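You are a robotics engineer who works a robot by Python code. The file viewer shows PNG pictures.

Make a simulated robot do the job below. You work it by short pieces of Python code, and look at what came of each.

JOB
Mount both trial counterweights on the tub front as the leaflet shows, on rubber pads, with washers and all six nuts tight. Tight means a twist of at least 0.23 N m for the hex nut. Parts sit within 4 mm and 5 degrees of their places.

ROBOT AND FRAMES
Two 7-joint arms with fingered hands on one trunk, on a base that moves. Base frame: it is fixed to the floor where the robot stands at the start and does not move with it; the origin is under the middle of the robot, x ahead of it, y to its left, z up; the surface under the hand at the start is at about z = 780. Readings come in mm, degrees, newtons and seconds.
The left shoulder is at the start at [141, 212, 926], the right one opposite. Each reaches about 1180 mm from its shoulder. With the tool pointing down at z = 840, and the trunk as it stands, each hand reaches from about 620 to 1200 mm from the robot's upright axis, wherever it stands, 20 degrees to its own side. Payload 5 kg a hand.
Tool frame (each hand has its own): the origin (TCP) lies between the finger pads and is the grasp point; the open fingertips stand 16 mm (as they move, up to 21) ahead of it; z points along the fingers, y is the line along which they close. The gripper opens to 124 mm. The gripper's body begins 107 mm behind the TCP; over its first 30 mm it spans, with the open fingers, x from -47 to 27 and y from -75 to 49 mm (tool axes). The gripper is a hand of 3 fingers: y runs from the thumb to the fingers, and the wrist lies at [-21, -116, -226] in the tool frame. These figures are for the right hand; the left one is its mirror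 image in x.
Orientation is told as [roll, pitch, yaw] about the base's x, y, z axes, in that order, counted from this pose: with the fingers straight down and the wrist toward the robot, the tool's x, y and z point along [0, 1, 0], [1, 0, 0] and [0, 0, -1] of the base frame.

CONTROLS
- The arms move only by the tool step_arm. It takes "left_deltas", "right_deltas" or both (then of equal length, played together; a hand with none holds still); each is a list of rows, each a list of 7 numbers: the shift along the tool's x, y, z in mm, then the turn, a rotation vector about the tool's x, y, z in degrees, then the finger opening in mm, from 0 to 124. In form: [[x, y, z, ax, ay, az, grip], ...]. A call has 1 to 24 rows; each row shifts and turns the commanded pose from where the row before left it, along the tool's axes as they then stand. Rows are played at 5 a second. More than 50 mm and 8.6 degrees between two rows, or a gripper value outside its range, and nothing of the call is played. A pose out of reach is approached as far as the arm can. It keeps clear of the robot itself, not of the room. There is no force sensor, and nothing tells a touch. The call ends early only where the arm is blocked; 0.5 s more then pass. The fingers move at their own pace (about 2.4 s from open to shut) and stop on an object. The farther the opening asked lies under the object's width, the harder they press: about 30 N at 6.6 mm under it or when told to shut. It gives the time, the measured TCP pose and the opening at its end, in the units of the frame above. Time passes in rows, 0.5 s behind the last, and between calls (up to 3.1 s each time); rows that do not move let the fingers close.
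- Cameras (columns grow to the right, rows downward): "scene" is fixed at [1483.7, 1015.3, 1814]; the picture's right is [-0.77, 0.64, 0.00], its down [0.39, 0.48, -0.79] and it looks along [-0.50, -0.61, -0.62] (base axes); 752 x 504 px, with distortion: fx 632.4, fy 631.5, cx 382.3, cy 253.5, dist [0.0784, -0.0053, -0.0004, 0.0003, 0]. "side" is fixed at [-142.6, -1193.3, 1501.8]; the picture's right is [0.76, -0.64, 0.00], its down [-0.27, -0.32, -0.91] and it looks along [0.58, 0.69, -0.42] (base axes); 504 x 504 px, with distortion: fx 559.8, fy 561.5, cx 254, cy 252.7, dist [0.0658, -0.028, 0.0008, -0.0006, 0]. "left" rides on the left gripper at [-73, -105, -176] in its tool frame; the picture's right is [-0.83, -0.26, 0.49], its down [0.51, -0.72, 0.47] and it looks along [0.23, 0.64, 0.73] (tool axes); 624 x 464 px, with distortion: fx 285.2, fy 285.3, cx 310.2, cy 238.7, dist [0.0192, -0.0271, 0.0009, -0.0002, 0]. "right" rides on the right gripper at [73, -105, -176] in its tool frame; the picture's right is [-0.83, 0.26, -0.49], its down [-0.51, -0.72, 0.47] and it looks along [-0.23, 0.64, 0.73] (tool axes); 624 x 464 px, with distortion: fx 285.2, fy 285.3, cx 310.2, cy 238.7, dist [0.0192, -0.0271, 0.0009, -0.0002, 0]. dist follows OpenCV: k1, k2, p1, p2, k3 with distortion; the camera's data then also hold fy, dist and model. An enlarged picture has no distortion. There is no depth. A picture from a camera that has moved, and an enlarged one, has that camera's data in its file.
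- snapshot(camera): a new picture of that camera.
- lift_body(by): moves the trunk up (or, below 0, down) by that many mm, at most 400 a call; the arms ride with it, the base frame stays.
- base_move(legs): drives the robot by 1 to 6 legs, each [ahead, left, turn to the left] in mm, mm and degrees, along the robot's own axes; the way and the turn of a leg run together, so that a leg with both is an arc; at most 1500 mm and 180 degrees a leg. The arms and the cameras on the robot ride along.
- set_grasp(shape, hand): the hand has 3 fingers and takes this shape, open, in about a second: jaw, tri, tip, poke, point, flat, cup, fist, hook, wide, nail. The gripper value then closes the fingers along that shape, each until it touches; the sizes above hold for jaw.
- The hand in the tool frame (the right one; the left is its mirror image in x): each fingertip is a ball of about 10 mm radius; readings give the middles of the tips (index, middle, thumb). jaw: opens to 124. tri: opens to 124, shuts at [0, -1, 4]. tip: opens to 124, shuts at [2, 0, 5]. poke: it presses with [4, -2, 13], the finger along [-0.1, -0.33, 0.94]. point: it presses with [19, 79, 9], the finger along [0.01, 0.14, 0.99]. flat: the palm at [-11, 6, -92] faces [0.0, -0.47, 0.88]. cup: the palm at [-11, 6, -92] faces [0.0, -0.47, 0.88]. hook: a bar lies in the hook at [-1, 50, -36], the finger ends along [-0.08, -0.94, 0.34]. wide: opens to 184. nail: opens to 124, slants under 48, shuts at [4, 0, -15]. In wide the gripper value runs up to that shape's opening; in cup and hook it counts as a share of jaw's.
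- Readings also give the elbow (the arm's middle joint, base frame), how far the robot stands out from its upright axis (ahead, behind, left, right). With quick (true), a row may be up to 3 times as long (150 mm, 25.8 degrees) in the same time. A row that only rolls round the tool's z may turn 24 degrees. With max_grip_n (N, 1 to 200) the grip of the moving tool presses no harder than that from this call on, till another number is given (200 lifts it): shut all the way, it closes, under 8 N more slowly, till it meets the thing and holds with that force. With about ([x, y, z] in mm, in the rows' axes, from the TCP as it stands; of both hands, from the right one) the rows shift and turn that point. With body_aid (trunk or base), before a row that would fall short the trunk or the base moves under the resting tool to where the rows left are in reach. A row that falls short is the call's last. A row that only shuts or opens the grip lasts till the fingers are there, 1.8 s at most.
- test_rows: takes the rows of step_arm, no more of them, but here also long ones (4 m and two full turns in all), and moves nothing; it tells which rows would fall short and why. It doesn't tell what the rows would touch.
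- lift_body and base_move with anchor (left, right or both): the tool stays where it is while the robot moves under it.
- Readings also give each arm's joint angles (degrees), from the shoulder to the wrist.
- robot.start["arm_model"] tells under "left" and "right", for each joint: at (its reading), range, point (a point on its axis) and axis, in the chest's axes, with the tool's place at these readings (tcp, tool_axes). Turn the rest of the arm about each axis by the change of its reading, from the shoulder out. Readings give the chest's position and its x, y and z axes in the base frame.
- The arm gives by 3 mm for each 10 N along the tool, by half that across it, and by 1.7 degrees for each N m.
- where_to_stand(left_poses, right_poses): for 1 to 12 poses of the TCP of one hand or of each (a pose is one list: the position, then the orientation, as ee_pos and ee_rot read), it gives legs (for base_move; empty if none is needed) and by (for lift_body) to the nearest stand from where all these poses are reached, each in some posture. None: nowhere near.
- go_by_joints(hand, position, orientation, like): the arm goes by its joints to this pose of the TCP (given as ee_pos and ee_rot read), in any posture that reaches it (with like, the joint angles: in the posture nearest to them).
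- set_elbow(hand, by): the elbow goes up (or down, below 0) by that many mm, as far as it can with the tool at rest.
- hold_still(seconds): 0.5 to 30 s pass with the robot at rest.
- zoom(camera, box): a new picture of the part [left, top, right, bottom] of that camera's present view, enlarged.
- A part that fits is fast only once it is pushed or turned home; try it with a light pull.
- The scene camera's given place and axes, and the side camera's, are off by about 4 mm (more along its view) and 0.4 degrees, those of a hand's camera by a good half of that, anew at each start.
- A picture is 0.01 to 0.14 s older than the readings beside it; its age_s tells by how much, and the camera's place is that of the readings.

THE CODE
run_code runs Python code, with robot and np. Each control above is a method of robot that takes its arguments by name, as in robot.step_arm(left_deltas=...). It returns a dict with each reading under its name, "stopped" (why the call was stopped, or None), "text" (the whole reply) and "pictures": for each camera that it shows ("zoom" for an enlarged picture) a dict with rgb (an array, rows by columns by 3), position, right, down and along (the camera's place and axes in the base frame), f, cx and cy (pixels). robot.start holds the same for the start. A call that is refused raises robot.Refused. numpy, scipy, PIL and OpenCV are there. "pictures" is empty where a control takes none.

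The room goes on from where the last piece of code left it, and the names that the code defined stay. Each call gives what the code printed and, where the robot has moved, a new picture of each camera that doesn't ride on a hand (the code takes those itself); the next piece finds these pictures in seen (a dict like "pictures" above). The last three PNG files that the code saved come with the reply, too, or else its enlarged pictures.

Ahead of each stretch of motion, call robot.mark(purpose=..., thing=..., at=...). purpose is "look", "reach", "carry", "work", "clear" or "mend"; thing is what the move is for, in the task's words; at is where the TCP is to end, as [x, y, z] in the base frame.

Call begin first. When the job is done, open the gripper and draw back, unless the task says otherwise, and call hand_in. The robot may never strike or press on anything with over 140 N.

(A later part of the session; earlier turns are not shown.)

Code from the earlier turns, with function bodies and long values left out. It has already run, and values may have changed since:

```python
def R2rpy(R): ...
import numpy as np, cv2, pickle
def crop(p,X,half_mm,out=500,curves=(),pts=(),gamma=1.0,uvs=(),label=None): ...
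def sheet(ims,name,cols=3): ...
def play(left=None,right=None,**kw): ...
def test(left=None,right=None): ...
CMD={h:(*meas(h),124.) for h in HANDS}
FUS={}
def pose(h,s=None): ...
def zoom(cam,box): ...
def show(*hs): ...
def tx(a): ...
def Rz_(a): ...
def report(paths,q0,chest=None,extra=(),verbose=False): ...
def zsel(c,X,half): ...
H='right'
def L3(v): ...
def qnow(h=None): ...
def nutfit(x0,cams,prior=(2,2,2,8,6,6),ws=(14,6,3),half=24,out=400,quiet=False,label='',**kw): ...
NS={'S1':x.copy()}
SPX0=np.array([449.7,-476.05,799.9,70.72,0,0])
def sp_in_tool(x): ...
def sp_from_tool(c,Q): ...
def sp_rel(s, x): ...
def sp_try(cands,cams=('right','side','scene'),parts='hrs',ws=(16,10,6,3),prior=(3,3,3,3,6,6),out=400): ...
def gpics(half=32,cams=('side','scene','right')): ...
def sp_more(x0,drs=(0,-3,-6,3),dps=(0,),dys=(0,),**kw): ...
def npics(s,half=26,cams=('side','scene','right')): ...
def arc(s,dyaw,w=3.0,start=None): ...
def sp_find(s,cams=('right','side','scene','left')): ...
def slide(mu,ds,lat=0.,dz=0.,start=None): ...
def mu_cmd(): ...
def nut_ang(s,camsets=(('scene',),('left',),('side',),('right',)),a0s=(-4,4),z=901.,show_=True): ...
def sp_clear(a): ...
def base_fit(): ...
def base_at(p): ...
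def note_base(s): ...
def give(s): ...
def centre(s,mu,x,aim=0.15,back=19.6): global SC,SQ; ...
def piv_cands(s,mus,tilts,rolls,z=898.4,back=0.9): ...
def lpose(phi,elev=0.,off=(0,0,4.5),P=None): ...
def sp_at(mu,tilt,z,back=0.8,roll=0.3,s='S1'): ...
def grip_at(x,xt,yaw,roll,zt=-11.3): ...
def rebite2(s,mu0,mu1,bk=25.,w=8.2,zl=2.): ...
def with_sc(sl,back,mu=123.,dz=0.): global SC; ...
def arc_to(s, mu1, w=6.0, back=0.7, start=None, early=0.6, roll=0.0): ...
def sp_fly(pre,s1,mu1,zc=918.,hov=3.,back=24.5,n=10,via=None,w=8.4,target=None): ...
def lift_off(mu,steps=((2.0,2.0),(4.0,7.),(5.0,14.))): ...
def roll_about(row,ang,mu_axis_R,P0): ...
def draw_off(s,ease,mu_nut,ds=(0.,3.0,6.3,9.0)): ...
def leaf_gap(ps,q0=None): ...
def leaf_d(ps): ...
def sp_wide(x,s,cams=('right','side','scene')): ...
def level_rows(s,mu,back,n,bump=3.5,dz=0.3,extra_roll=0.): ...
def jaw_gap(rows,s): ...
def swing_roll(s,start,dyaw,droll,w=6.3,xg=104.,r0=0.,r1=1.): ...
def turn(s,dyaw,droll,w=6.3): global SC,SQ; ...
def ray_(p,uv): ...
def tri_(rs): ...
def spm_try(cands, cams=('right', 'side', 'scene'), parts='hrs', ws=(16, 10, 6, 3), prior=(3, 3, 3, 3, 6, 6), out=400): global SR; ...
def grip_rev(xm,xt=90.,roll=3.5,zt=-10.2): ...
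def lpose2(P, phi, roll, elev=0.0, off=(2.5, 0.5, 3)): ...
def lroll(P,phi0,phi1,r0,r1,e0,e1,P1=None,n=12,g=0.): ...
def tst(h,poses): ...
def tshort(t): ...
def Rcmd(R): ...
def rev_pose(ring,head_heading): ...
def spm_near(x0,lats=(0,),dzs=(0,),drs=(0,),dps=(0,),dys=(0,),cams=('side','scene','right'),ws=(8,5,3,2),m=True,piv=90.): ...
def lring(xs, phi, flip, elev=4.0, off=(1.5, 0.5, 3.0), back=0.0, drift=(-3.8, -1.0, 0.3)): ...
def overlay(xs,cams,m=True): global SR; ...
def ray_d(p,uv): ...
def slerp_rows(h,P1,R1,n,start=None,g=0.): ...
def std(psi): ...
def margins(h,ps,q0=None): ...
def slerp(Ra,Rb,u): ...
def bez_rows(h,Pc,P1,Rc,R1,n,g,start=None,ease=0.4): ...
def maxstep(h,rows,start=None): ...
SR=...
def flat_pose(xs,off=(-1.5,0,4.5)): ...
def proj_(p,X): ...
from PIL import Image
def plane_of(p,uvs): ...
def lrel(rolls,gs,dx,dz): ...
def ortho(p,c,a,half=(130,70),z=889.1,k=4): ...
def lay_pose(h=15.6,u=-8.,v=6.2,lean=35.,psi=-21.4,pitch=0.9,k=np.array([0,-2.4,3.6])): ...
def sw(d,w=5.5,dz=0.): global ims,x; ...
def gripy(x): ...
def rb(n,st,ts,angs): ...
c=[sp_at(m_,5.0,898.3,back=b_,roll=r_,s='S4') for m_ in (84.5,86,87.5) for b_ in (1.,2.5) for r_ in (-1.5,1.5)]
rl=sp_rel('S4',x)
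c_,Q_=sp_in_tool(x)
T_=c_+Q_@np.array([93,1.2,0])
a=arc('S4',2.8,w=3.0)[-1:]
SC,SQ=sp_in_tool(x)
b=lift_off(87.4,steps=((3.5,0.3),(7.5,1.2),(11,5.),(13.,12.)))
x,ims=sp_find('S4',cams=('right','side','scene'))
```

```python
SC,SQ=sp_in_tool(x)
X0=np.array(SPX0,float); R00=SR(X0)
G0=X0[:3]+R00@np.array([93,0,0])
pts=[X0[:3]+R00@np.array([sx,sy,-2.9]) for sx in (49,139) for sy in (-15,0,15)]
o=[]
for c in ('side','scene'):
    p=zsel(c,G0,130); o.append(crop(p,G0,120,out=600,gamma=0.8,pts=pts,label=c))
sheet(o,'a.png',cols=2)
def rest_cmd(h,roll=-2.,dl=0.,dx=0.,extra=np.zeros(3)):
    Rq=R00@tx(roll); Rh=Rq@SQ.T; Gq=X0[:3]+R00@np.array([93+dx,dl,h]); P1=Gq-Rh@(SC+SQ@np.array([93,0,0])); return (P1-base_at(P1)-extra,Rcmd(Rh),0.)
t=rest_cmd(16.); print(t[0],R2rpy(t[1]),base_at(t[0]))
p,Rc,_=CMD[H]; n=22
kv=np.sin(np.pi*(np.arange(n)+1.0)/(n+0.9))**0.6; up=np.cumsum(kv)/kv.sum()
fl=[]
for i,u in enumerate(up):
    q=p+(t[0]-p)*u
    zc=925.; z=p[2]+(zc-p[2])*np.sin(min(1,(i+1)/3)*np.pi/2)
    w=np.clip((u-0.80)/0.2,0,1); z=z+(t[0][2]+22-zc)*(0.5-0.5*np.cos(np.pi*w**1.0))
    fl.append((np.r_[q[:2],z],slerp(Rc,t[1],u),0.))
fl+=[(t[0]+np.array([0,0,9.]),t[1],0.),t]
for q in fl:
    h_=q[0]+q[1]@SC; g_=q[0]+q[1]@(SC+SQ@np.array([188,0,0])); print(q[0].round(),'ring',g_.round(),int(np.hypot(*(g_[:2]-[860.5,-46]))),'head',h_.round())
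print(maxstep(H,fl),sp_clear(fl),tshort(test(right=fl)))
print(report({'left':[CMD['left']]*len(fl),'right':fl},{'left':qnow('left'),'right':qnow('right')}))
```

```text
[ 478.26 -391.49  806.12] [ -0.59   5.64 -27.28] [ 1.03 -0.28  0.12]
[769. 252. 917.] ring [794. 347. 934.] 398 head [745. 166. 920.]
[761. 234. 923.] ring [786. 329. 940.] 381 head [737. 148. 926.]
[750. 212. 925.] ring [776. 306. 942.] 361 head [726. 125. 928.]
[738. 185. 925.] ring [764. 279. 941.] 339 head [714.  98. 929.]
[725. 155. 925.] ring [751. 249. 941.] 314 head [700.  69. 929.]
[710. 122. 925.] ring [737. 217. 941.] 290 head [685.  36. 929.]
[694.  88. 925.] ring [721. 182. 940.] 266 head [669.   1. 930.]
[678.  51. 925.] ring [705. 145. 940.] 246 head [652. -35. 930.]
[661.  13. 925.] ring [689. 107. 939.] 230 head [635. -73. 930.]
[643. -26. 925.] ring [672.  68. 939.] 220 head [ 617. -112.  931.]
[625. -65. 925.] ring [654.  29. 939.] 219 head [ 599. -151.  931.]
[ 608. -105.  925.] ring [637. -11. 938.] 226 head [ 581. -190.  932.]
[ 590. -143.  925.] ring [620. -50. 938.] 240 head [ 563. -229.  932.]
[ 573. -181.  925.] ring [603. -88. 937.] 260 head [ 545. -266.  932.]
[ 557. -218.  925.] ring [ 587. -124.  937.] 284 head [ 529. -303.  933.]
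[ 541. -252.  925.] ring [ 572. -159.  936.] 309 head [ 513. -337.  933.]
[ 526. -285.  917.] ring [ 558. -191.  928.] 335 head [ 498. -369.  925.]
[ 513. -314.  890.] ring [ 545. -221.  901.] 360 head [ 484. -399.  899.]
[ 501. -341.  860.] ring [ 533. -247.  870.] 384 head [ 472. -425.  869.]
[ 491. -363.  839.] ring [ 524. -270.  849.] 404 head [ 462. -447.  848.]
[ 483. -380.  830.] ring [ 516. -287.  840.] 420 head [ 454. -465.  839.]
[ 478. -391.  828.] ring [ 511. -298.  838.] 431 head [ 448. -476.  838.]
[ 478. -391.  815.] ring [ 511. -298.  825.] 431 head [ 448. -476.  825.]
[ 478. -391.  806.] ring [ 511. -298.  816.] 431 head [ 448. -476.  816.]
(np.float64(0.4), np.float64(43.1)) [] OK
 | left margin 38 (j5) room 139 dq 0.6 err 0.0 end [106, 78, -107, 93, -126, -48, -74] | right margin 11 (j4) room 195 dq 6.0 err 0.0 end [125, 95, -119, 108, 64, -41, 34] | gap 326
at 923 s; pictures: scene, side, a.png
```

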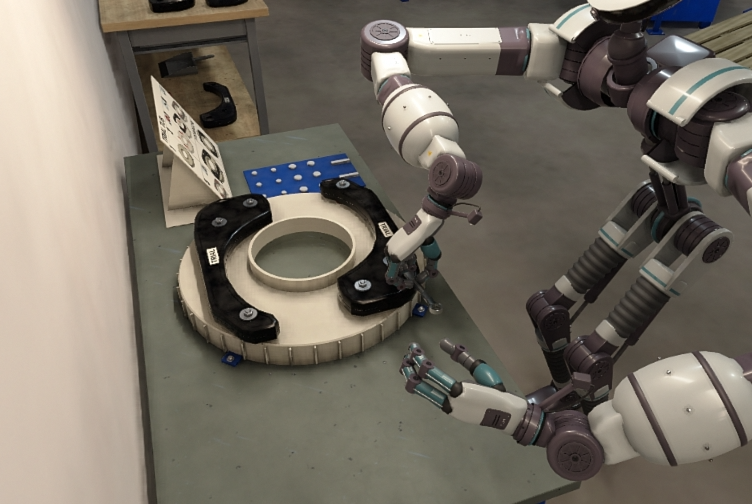

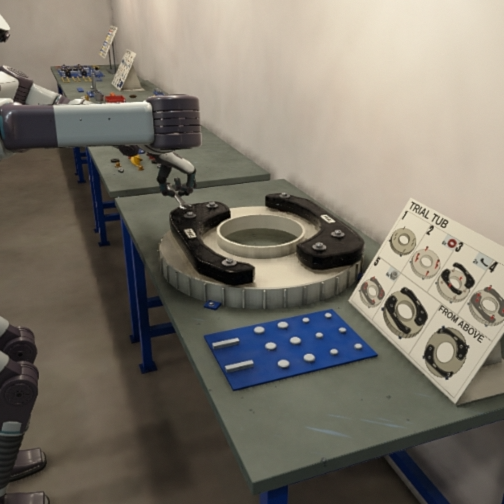

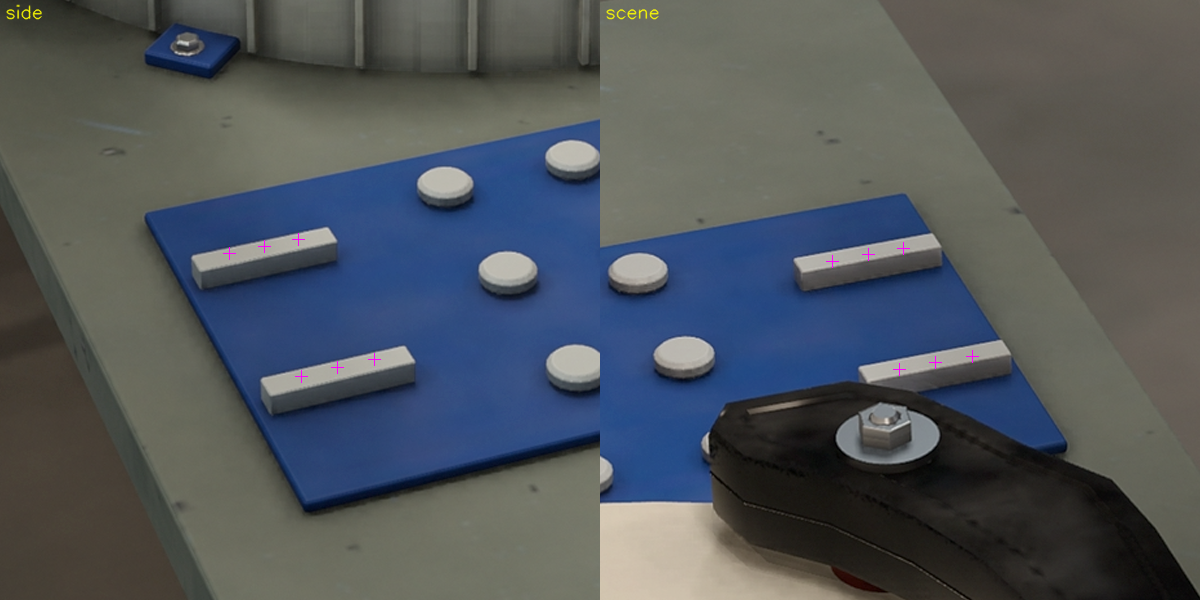

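```python
t=rest_cmd(14.,extra=np.array([-0.7,0.7,-0.3]))
ts=np.linspace(0,1,600)
C=[p,np.array([760,190,945.]),np.array([690,-20,940.]),np.array([560,-250,945.]),np.r_[t[0][:2]+[4,8],935.],t[0]]
from math import comb
B=sum(np.outer(comb(5,k)*ts**k*(1-ts)**(5-k),C[k]) for k in range(6))
sl=np.r_[0,np.cumsum(np.linalg.norm(np.diff(B,axis=0),axis=1))]; n=24
kv=np.minimum.reduce([np.full(n,45.),12+11*np.arange(n),6+8.0*np.arange(n)[::-1]]); up=np.cumsum(kv)/kv.sum()
ix=np.minimum(np.searchsorted(sl,up*sl[-1]-1e-6),599)
fl=[(B[i],slerp(Rc,t[1],u),0.) for i,u in zip(ix,up)]
for q in fl[::2]+fl[-1:]:
    h_=q[0]+q[1]@SC; g_=q[0]+q[1]@(SC+SQ@np.array([188,0,0])); print(q[0].round(),'ring',g_.round(),int(np.hypot(*(g_[:2]-[860.5,-46]))),'head',h_.round())
tt=test(right=fl); print(maxstep(H,fl),sp_clear(fl),tshort(tt))
print(report({'left':[CMD['left']]*len(fl),'right':fl},{'left':qnow('left'),'right':qnow('right')}))
```

```text
[772. 254. 913.] ring [797. 348. 930.] 399 head [749. 167. 916.]
[759. 207. 924.] ring [785. 302. 941.] 355 head [735. 121. 928.]
[734. 134. 933.] ring [761. 228. 949.] 292 head [710.  48. 937.]
[706.  61. 937.] ring [733. 155. 952.] 238 head [680. -25. 941.]
[675. -11. 938.] ring [703.  83. 953.] 204 head [649. -96. 943.]
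[642. -82. 938.] ring [670.  12. 951.] 198 head [ 615. -168.  944.]
[ 608. -152.  935.] ring [637. -58. 948.] 223 head [ 581. -237.  941.]
[ 572. -222.  928.] ring [ 602. -128.  940.] 271 head [ 544. -307.  935.]
[ 536. -290.  914.] ring [ 567. -196.  925.] 330 head [ 507. -375.  922.]
[ 501. -353.  884.] ring [ 533. -259.  895.] 391 head [ 472. -437.  893.]
[ 483. -385.  840.] ring [ 515. -292.  850.] 424 head [ 453. -470.  849.]
[ 479. -392.  809.] ring [ 512. -299.  819.] 430 head [ 449. -476.  818.]
[ 479. -392.  804.] ring [ 512. -299.  814.] 430 head [ 449. -476.  814.]
(np.float64(0.3), np.float64(40.1)) [] OK
 | left margin 38 (j5) room 139 dq 0.6 err 0.0 end [106, 78, -107, 93, -126, -48, -74] | right margin 14 (j4) room 191 dq 5.4 err 0.0 end [124, 95, -119, 108, 63, -40, 34] | gap 322
at 923 s; pictures: scene, side
```

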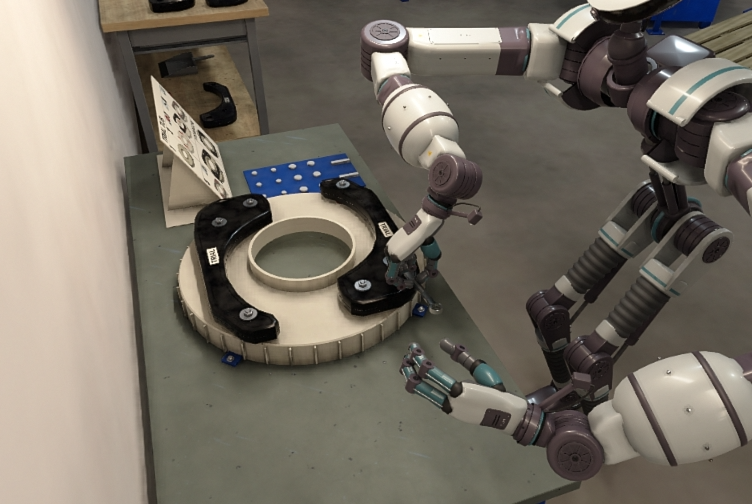

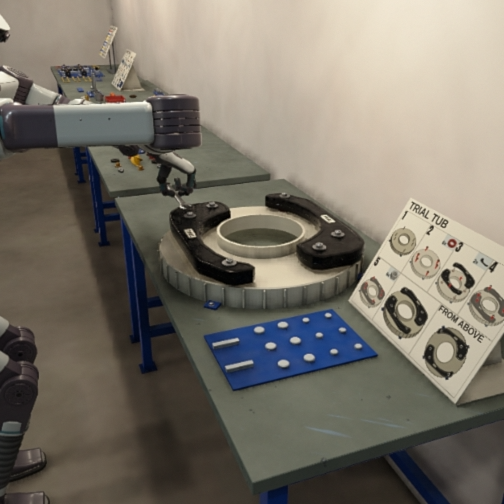

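```python
robot.mark(purpose='carry',thing='spanner',at=L3(fl[-1][0]))
r=play(right=fl); show(H)
x0=sp_from_tool(SC,SQ)
x,ims=sp_more(x0,drs=(0,-6,-14,-22),dps=(0,3,-3),dys=(0,2.5,-2.5),ws=(12,8,5,3),cams=('right','side','scene'))
x,ims=sp_more(x,drs=(0,-3,3),dps=(0,1,-1),dys=(0,1,-1),ws=(6,4,2.5),cams=('right','side','scene'))
sheet(ims,'b.png')
for sx in (0,49,93,139,188): print(sx,((x[:3]+SR(x)@np.array([sx,0,0])-X0[:3])@R00).round(1))
```

```text
right p [ 478.4 -390.8  804.7] rpy [ -0.5   5.9 -27.2] dp [-0.59  1.4   0.23] dr [0.18 0.2  0.08] g 7.1 tips [[6.2, 13.1, -14.1], [-12.9, -4.9, -63.4], [2.4, -15.9, -15.8]] q [117, 95, -112, 108, 64, -40, 34] elb [-17.0, -294.0, 1214.0]
stop 363 t 927.6 chest [197.9, 360.3, 1235.3] base [142.7, 379.4, -18.7]
spanner [ 446.2  -474.02  814.96   68.05   -1.85   -1.75] 257 347 world pitch -1.1 roll -2.3 in tool [-88.84   8.31 -10.42] yaw/pitch/roll [-5.08  1.08 -8.3 ] tips [[94.2, -13.8, 3.5], [75.8, -1.4, 54.8], [92.9, 14.8, 9.4]]
spanner [ 446.16 -474.05  815.08   68.03   -1.87   -1.66] 265 346 world pitch -1.1 roll -2.2 in tool [-88.88   8.27 -10.53] yaw/pitch/roll [-5.05  1.12 -8.22] tips [[94.2, -13.8, 3.5], [75.8, -1.3, 54.7], [92.9, 14.9, 9.3]]
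0 [ 0.7  4.  15.2]
49 [49.7  1.7 14.2]
93 [93.6 -0.4 13.4]
139 [139.5  -2.6  12.5]
188 [188.5  -4.9  11.5]
at 928 s; pictures: scene, side, b.png
```

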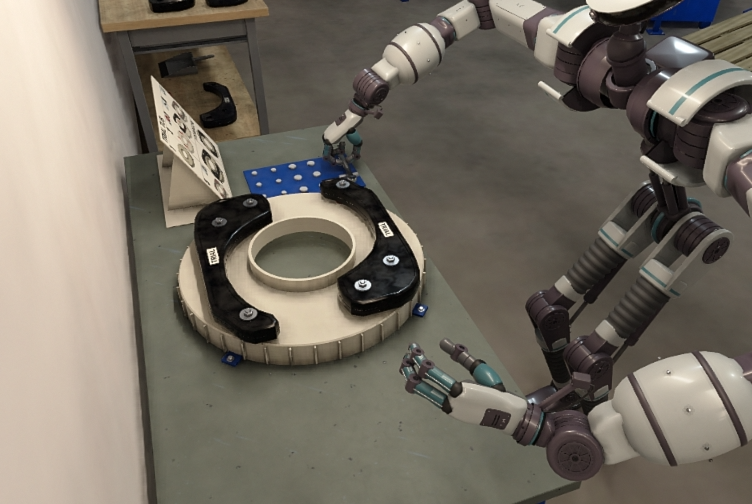

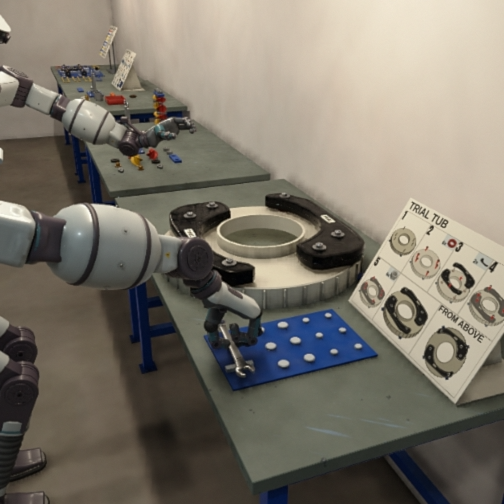

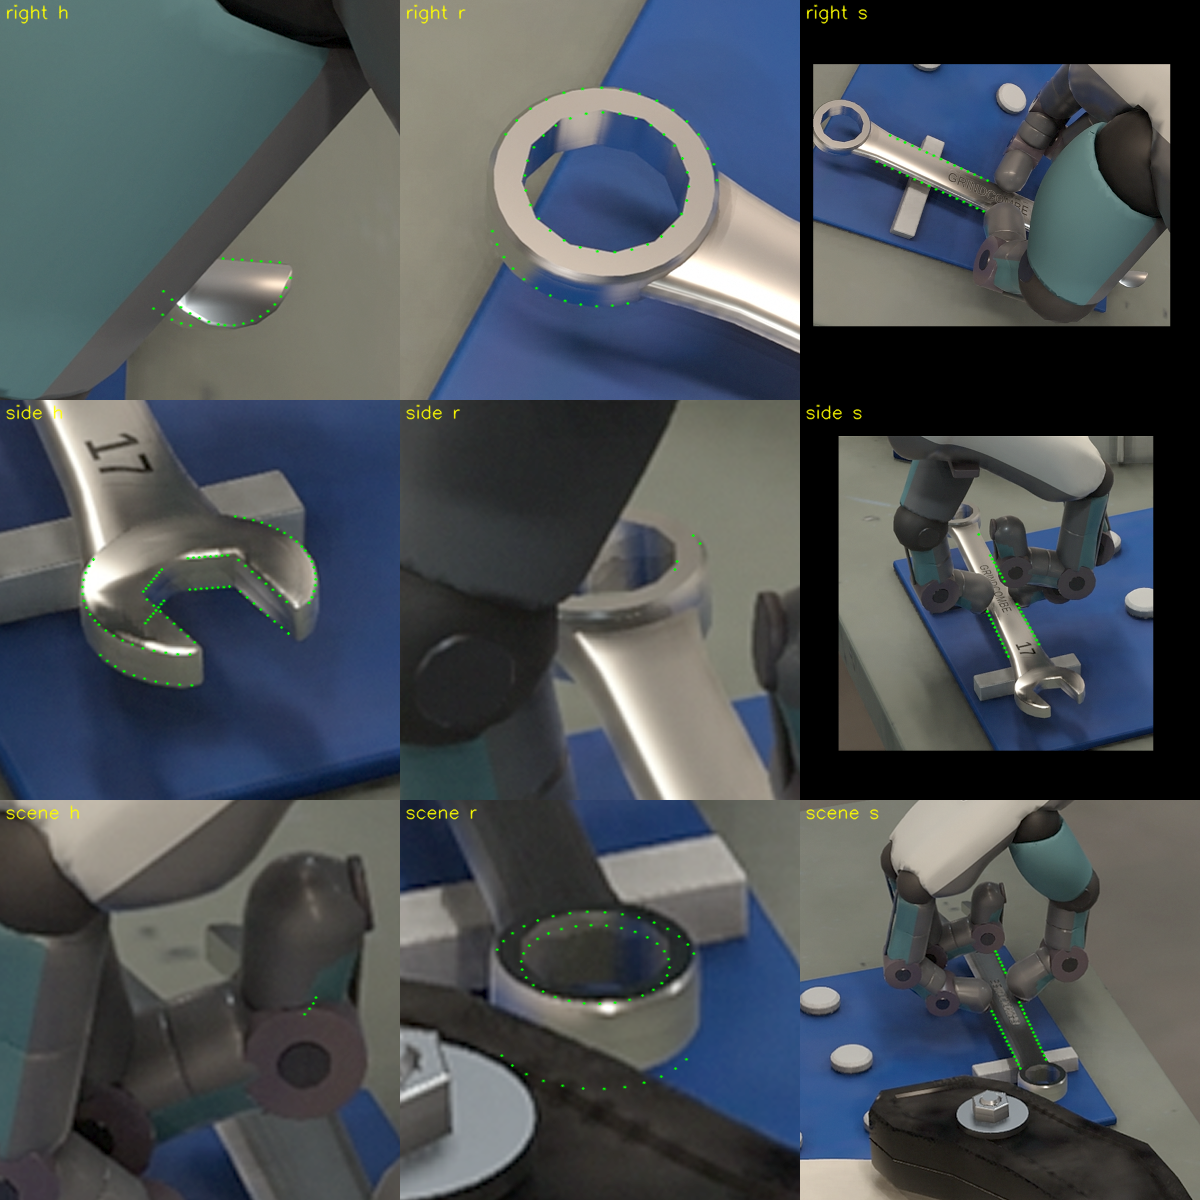

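```python
SC,SQ=sp_in_tool(x); P,R=pose(H); ex=P-CMD[H][0]-base_at(P)
t=rest_cmd(-0.2,roll=-1.5,extra=ex); p,Rc,_=CMD[H]
a=[(p+(t[0]-p)*np.array([uxy,uxy,uz]),slerp(Rc,t[1],uxy),0.) for uxy,uz in ((0.45,0.3),(0.9,0.62),(1,0.86),(1,1))]
a+=[(t[0],t[1],0.),(t[0],t[1],18.),(t[0],t[1],30.)]
a+=[(t[0]+np.array([0,0,z]),t[1],g) for z,g in ((3,32.),(12,34.),(28,38.),(48,42.))]
print(tshort(test(right=a)),maxstep(H,a))
robot.mark(purpose='carry',thing='spanner',at=L3(t[0]))
r=play(right=a[:5]); show(H)
x,ims=sp_try([X0],cams=('right','side','scene'),ws=(8,5,3,2),prior=(3,3,2,3,3,6))
for sx in (0,49,93,139,188): print(sx,((x[:3]+SR(x)@np.array([sx,0,0])-X0[:3])@R00).round(1))
if abs((x[:3]+SR(x)@np.array([93,0,0])-X0[:3])[2])<1.6:
    robot.mark(purpose='clear',thing='spanner',at=L3(a[-1][0]))
    r=play(right=a[5:]); show(H)
    x,ims=sp_try([X0],cams=('right','side','scene'),ws=(8,5,3,2),prior=(3,3,2,3,3,3))
    for sx in (0,49,93,139,188): print(sx,((x[:3]+SR(x)@np.array([sx,0,0])-X0[:3])@R00).round(1))
sheet(ims,'b.png')
```

```text
OK (np.float64(1.4), np.float64(20.0))
right p [ 477.3 -391.9  790.7] rpy [  0.5   6.5 -24.8] dp [-1.17  0.65 -0.09] dr [-0.2  -0.06 -0.25] g 7.2 tips [[6.2, 13.1, -14.1], [-12.9, -4.9, -63.4], [1.5, -17.3, -16.6]] q [116, 94, -113, 106, 68, -38, 29] elb [-9.0, -302.0, 1212.0]
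stop 364 t 928.7 chest [197.7, 360.4, 1235.3] base [142.7, 379.4, -18.7]
spanner [ 448.17 -476.44  800.22   70.27   -0.79   -1.84] 292 346 world pitch -0.1 roll -2.0 in tool [-88.91   7.84 -11.21] yaw/pitch/roll [-5.01  1.16 -8.51] tips [[94.2, -14.1, 2.8], [75.8, -1.9, 54.0], [92.1, 15.9, 9.7]]
0 [-0.9  1.3  0.3]
49 [48.1  0.9  0.2]
93 [92.1  0.6  0.1]
139 [138.1   0.2   0. ]
188 [187.1  -0.2  -0.1]
right p [ 477.7 -391.6  840.5] rpy [  0.5   6.9 -24.4] dp [-0.82  0.9   1.72] dr [-0.    0.27  0.18] g 42.9 tips [[3.1, 30.6, -14.6], [-12.7, -5.2, -57.0], [1.9, -32.1, -16.1]] q [117, 96, -108, 108, 72, -44, 25] elb [-25.0, -294.0, 1214.0]
stop 365 t 931.8 chest [197.6, 360.7, 1235.3] base [142.7, 379.4, -18.7]
spanner [ 448.17 -476.55  799.96   70.21    0.63    1.76] 363 429 world pitch -0.0 roll 1.9 in tool [-89.88  12.93  38.48] yaw/pitch/roll [-4.53  1.06 -5.03] tips [[90.3, -29.6, 52.4], [76.6, 3.6, 97.6], [94.0, 32.6, 59.4]]
0 [-1.   1.3  0.1]
49 [48.   0.8  0.1]
93 [92.   0.4  0.1]
139 [138.    0.    0.1]
188 [187.   -0.4   0. ]
at 932 s; pictures: scene, side, b.png
```

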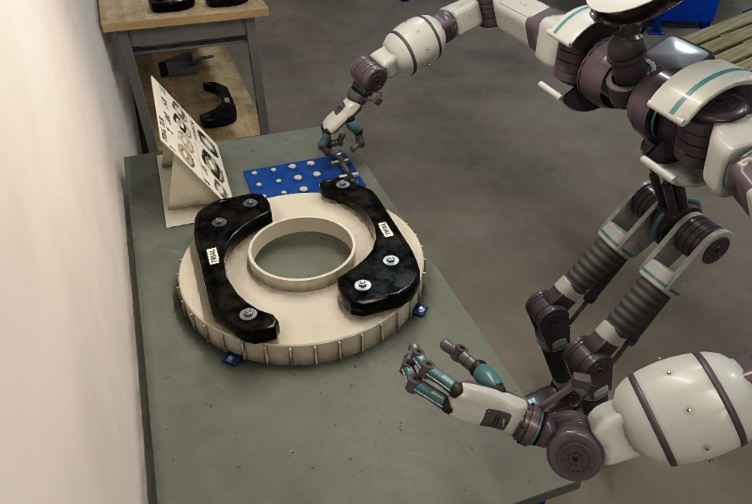

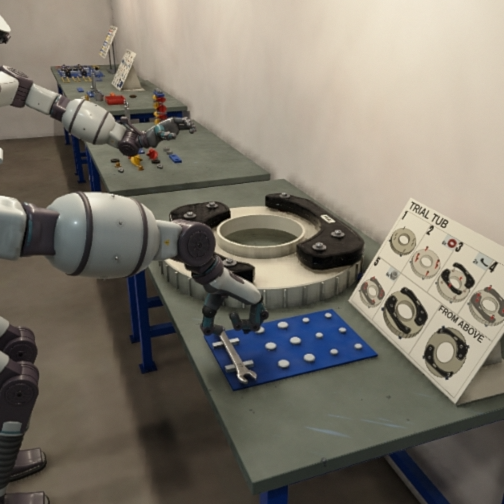

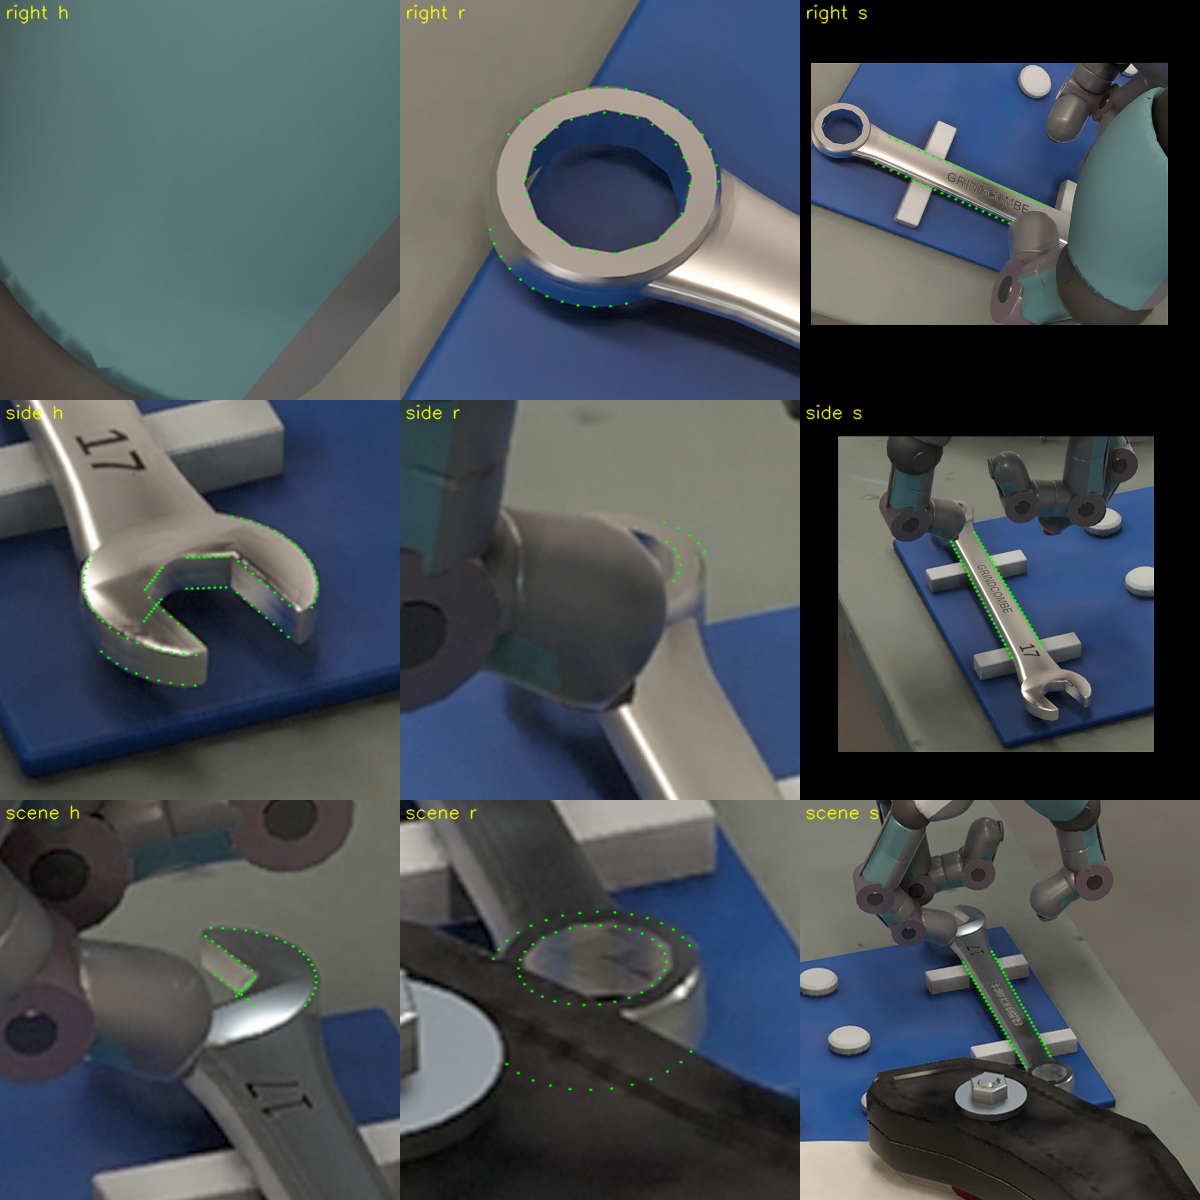

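```python
p,Rc,g=CMD[H]; t1=p+np.array([-15,-35,170.])
us=[0.08,0.24,0.46,0.68,0.86,0.96,1.0]
a=[(p+(t1-p)*np.array([u**1.6,u**1.6,u]),Rc,float(g+(110-g)*min(1,u*1.5))) for u in us]
tt=test(right=a); print(tshort(tt),maxstep(H,a))
if tt.startswith('every'):
    robot.mark(purpose='clear',thing='spanner',at=L3(t1)); r=play(right=a); show('left','right')
o=[]
for s in ('S1','S2','S3','S4','S5','S6'):
    o+=npics(s,half=30,cams=('scene','side'))
sheet(o,'a.png',cols=4)
o=[]
for c,X,h in (('scene',np.array([860,-46,870.]),340),('side',np.array([860,-46,870.]),340),('side',np.array([860,-600,920.]),260)):
    p_=zsel(c,X,h); o.append(crop(p_,X,h,out=700,gamma=0.75,label=c))
sheet(o,'b.png',cols=3)
```

```text
OK (np.float64(0.0), np.float64(38.6))
left p [ 971.   519.1 1050.2] rpy [-93.9 -18.4  -4. ] dp [-4.03 -0.93  0.22] dr [ 0.19 -0.17 -0.06] g 51.6 tips [[-8.2, 35.9, 5.0], [15.7, 36.8, 4.8], [-0.2, -37.0, 3.7]] q [109, 78, -109, 94, -125, -48, -75] elb [555.0, 950.0, 1189.0]
right p [ 463.3 -426.5 1009.5] rpy [  0.5   7.  -24.3] dp [-0.24  1.04  0.72] dr [0.06 0.36 0.19] g 108.7 tips [[-0.2, 66.3, 4.7], [-12.7, -5.2, -57.0], [0.8, -66.0, 4.3]] q [124, 100, -92, 106, 84, -64, 14] elb [-49.0, -285.0, 1214.0]
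stop 366 t 933.7 chest [198.9, 358.1, 1233.0] base [142.7, 379.4, -18.7]
at 934 s; pictures: scene, side, a.png
```

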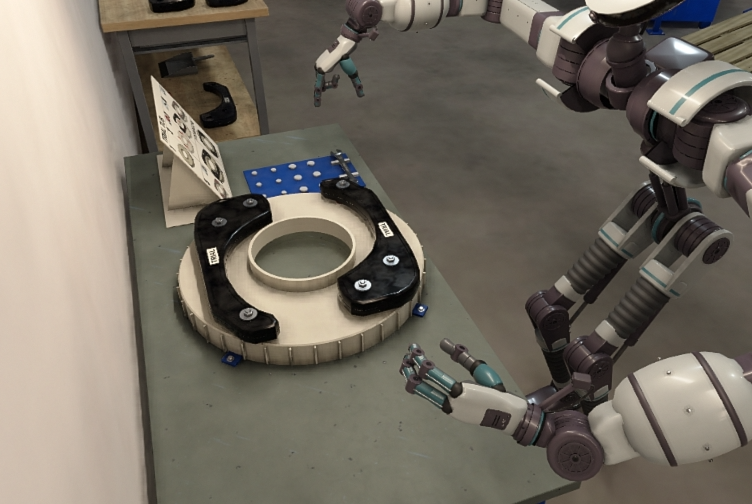

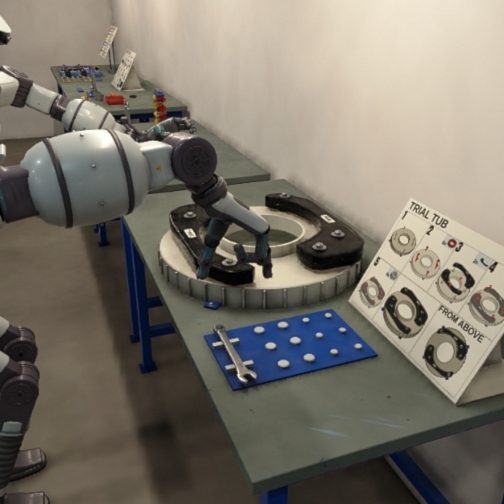

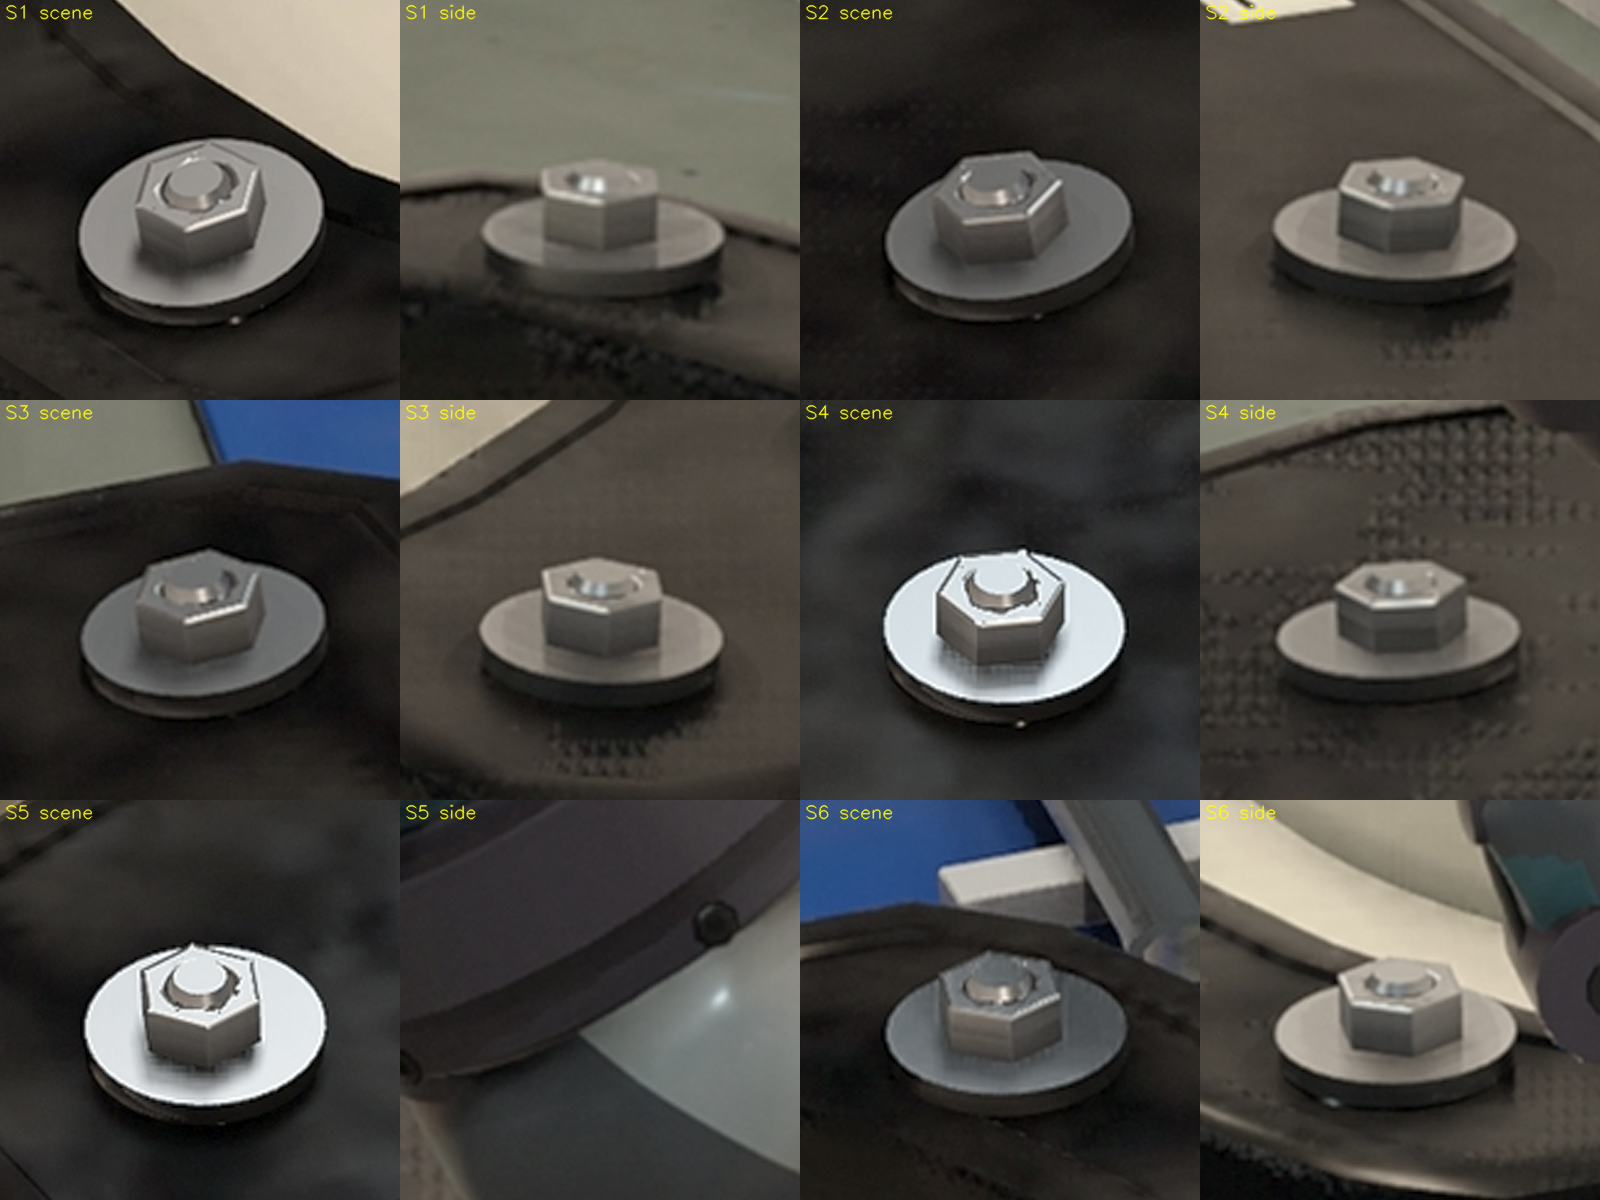

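```python
for s in ('S1','S2','S3','S4','S5','S6'):
    print(s,NS[s][3]); nut_ang(s,camsets=(('scene',),),a0s=(0,))
im1=zoom('side',(340,190,504,410))['rgb']; im2=zoom('scene',(140,130,460,390))['rgb']
Image.fromarray(im1).resize((900,int(900*im1.shape[0]/im1.shape[1]))).save('l.png'); Image.fromarray((255*(im2/255.)**0.75).astype(np.uint8)).save('t.png')
```

```text
S1 27.5
(('scene',), [1088.19, 96.92, 900.98, 18.25, 0.05, -0.0], array([733.86, 364.16,  71.51]))
S2 59.5
(('scene',), [975.92, -240.03, 900.97, 59.45, -2.84, -0.01], array([380.65, 400.51,  63.75]))
S3 17.3
(('scene',), [872.21, -266.89, 900.97, 19.36, -2.55, -0.02], array([313.33, 317.72,  73.29]))
S4 57.5
(('scene',), [744.14, 149.2, 900.97, 59.12, 0.01, 0.0], array([639.27,  31.65, 111.46]))
S5 28.0
(('scene',), [848.22, 176.23, 900.99, 28.05, 0.03, 0.0], array([706.9 , 114.7 , 101.87]))
S6 32.35
(('scene',), [631.79, -187.58, 900.98, 31.0, -0.08, 0.02], array([286.18,  67.85, 103.7 ]))
at 934 s; pictures: l.png, t.png
```

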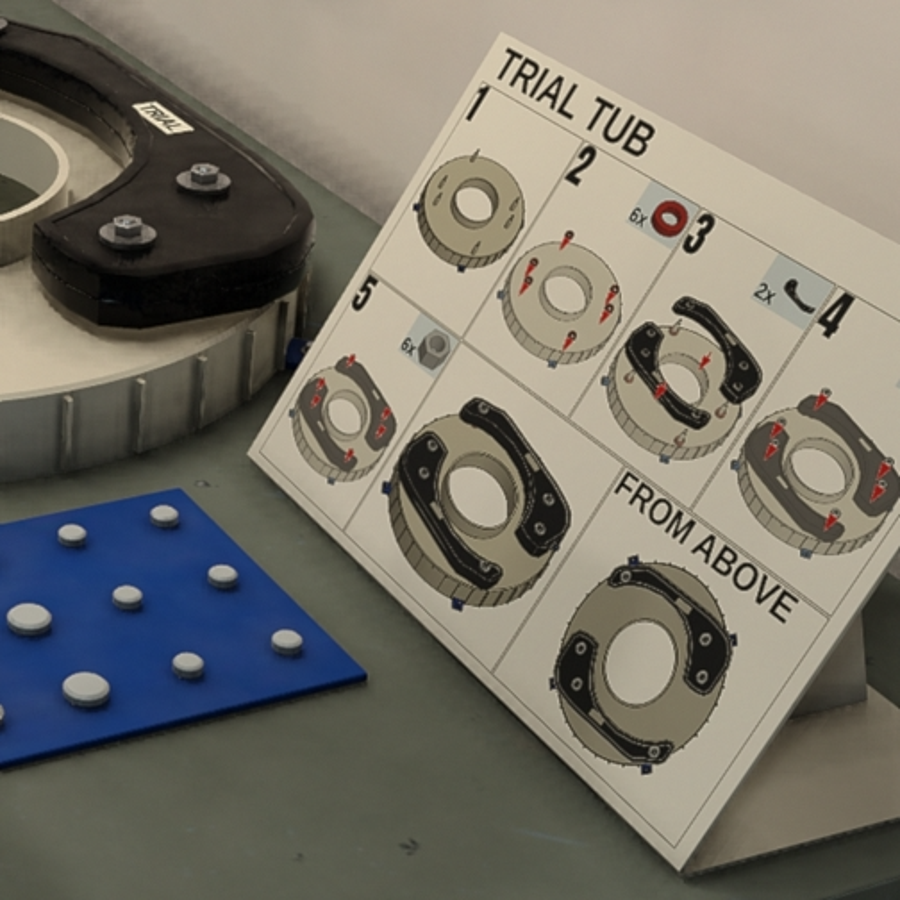

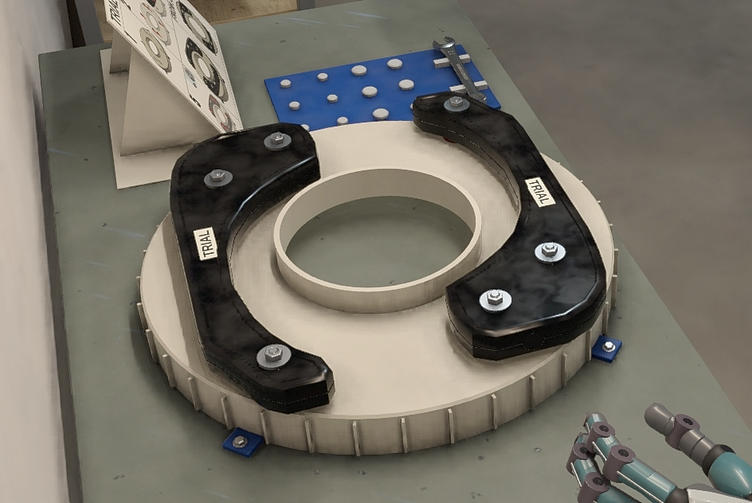

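```python
o=nut_ang('S1',camsets=(('scene',),('side',),('scene','side')),a0s=(-12,-4,4,12,0))
for a0 in (18.25,27.5):
    r_=nutfit(np.array([*NS['S1'][:2],901.,a0,0,0]),('scene','side'),prior=(1.,1.,0.3,0.01,0.2,0.2),ws=(3,),label='a=%.1f'%a0,quiet=True)
    o+=list(r_[-1])[:2]; print(r_[0].round(2))
sheet(o,'a.png',cols=4)
for s_ in (274,275,276,288,289,290,291):
    P_,R_=FUS[('right',s_)]; print(s_,P_.round(1),R2rpy(R_).round(1))
```

```text
(('scene',), [1088.2, 96.92, 900.98, 18.27, 0.05, -0.0], array([733.86, 364.16,  71.51]))
(('scene',), [1088.18, 96.91, 900.98, 18.16, 0.04, -0.0], array([733.85, 364.15,  71.51]))
(('scene',), [1088.18, 96.92, 900.98, 18.16, 0.04, -0.01], array([733.85, 364.15,  71.52]))
(('scene',), [1088.16, 96.92, 900.99, 19.1, 0.02, -0.01], array([733.84, 364.13,  71.51]))
(('scene',), [1088.16, 96.88, 900.98, 18.02, 0.03, -0.0], array([733.81, 364.15,  71.51]))
(('side',), [1087.68, 96.8, 900.97, 20.52, 0.01, -0.05], array([733.54, 363.75,  71.57]))
(('side',), [1087.66, 96.75, 900.96, 20.61, 0.0, -0.05], array([733.49, 363.75,  71.58]))
(('side',), [1087.63, 96.67, 900.93, 20.42, -0.0, -0.05], array([733.4 , 363.76,  71.6 ]))
(('side',), [1087.57, 96.55, 900.88, 20.27, -0.01, -0.03], array([733.26, 363.75,  71.65]))
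(('side',), [1087.67, 96.68, 900.94, 20.25, 0.0, -0.05], array([733.43, 363.79,  71.59]))
(('scene', 'side'), [1087.97, 96.91, 900.92, 17.89, 0.04, -2.12], array([733.75, 363.96,  71.59]))
(('scene', 'side'), [1087.4, 96.13, 900.77, 16.48, -4.12, -0.01], array([732.81, 363.8 ,  71.76]))
(('scene', 'side'), [1087.39, 96.12, 900.75, 16.47, -4.21, -0.0], array([732.79, 363.79,  71.78]))
(('scene', 'side'), [1087.4, 96.1, 900.75, 17.28, -4.25, -0.0], array([732.78, 363.8 ,  71.78]))
(('scene', 'side'), [1087.38, 96.11, 900.77, 16.65, -4.35, -0.01], array([732.78, 363.78,  71.76]))
[1088.1    96.9   900.94   18.25    0.07   -0.11]
[1087.92   96.95  900.98   27.5     0.03   -2.57]
274 [1151.6  144.3  898.5] [  8.2  -7.2 -54.6]
275 [1152.2  140.8  897.9] [  8.2  -7.5 -56.5]
276 [1152.8  140.   899.7] [  8.2  -7.5 -56.5]
288 [1120.1  183.   897. ] [  7.6   1.1 -25.2]
289 [1157.1  156.8  899.3] [  9.3   4.9 -54.9]
290 [1154.5  158.9  899.6] [  9.2   4.3 -51.5]
291 [1160.2  166.5  899.3] [  9.1   4.4 -52.9]
at 934 s; pictures: a.png
```

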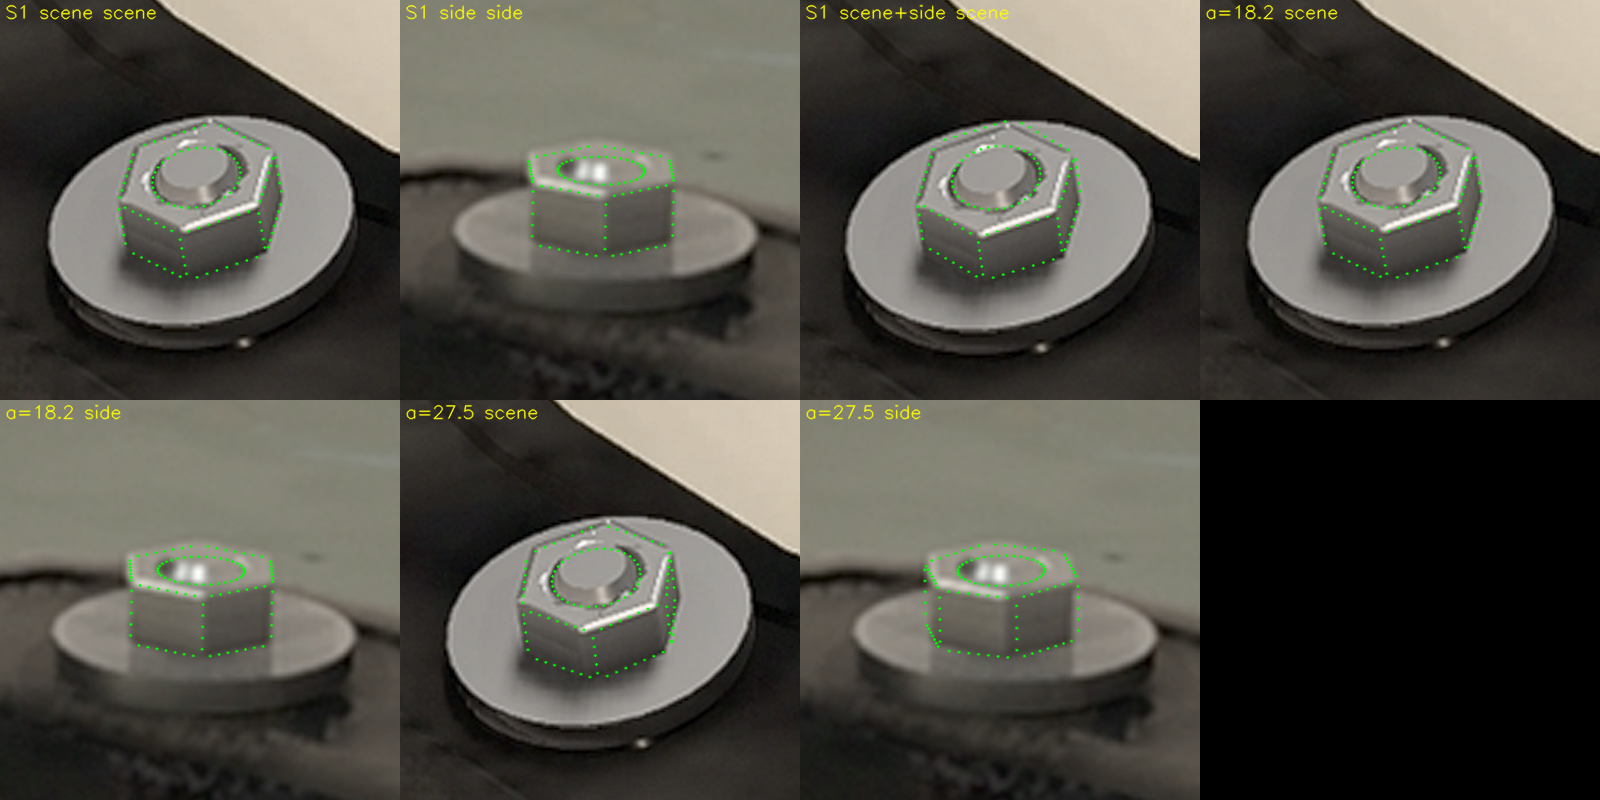

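```python
import linecache,re
ks=[k for k in linecache.cache if re.fullmatch(r'code\d+',str(k))]
ks.sort(key=lambda k:int(k[4:])); print(len(ks),ks[:2],ks[-2:])
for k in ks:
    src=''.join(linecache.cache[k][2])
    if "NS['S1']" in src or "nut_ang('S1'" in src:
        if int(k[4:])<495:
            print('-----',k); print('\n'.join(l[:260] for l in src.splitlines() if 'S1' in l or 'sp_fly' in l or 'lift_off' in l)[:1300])
```

```text
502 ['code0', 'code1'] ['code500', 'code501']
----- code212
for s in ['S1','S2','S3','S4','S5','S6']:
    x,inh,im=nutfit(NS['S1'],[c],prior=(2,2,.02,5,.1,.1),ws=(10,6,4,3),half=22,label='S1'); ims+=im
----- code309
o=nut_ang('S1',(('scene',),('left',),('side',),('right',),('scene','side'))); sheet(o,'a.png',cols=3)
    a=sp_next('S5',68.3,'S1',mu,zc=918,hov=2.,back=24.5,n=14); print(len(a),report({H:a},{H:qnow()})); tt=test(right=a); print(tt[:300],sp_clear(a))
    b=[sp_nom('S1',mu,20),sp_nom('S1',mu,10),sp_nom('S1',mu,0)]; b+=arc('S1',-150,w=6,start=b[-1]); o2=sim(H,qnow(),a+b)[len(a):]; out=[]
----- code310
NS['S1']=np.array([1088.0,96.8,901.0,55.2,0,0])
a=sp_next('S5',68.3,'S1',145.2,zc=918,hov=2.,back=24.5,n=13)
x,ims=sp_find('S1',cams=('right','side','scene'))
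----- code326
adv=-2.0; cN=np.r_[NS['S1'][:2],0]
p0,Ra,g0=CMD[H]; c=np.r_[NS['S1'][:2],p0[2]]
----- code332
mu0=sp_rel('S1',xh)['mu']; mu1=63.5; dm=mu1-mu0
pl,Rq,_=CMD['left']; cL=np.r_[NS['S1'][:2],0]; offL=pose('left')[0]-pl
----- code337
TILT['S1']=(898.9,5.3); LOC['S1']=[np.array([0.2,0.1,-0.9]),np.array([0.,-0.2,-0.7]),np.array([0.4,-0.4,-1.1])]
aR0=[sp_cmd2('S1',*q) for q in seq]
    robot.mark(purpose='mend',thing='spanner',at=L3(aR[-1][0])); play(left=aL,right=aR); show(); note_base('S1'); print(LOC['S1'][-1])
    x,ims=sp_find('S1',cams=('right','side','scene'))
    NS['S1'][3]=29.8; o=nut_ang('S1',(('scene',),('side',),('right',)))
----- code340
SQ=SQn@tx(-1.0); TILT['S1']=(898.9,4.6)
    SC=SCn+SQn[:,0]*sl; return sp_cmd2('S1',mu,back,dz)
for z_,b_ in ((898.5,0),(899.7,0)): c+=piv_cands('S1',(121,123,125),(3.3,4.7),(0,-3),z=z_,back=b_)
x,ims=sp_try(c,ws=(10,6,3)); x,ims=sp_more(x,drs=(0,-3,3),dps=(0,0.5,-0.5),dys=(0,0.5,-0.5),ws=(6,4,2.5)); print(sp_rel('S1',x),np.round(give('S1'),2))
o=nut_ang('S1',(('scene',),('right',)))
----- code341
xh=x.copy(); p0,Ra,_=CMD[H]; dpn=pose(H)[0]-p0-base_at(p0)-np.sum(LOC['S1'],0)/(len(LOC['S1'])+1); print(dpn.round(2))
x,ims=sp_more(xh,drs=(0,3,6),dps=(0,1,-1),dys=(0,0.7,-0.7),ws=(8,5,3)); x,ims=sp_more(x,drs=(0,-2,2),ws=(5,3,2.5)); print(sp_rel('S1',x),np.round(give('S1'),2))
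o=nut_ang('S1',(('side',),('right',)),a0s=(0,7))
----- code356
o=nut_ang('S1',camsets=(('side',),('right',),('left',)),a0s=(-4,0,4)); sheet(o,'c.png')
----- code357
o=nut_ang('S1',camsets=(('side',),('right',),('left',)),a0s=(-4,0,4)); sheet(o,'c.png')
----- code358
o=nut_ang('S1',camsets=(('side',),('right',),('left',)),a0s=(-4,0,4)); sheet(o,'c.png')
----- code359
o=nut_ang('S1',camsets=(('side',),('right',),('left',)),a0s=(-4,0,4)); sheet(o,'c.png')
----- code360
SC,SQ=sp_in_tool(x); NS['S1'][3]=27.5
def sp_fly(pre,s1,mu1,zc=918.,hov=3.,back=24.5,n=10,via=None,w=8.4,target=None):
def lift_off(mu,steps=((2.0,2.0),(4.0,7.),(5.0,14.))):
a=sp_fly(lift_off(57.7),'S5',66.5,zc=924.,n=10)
at 934 s; pictures: none, as the robot has not moved
```

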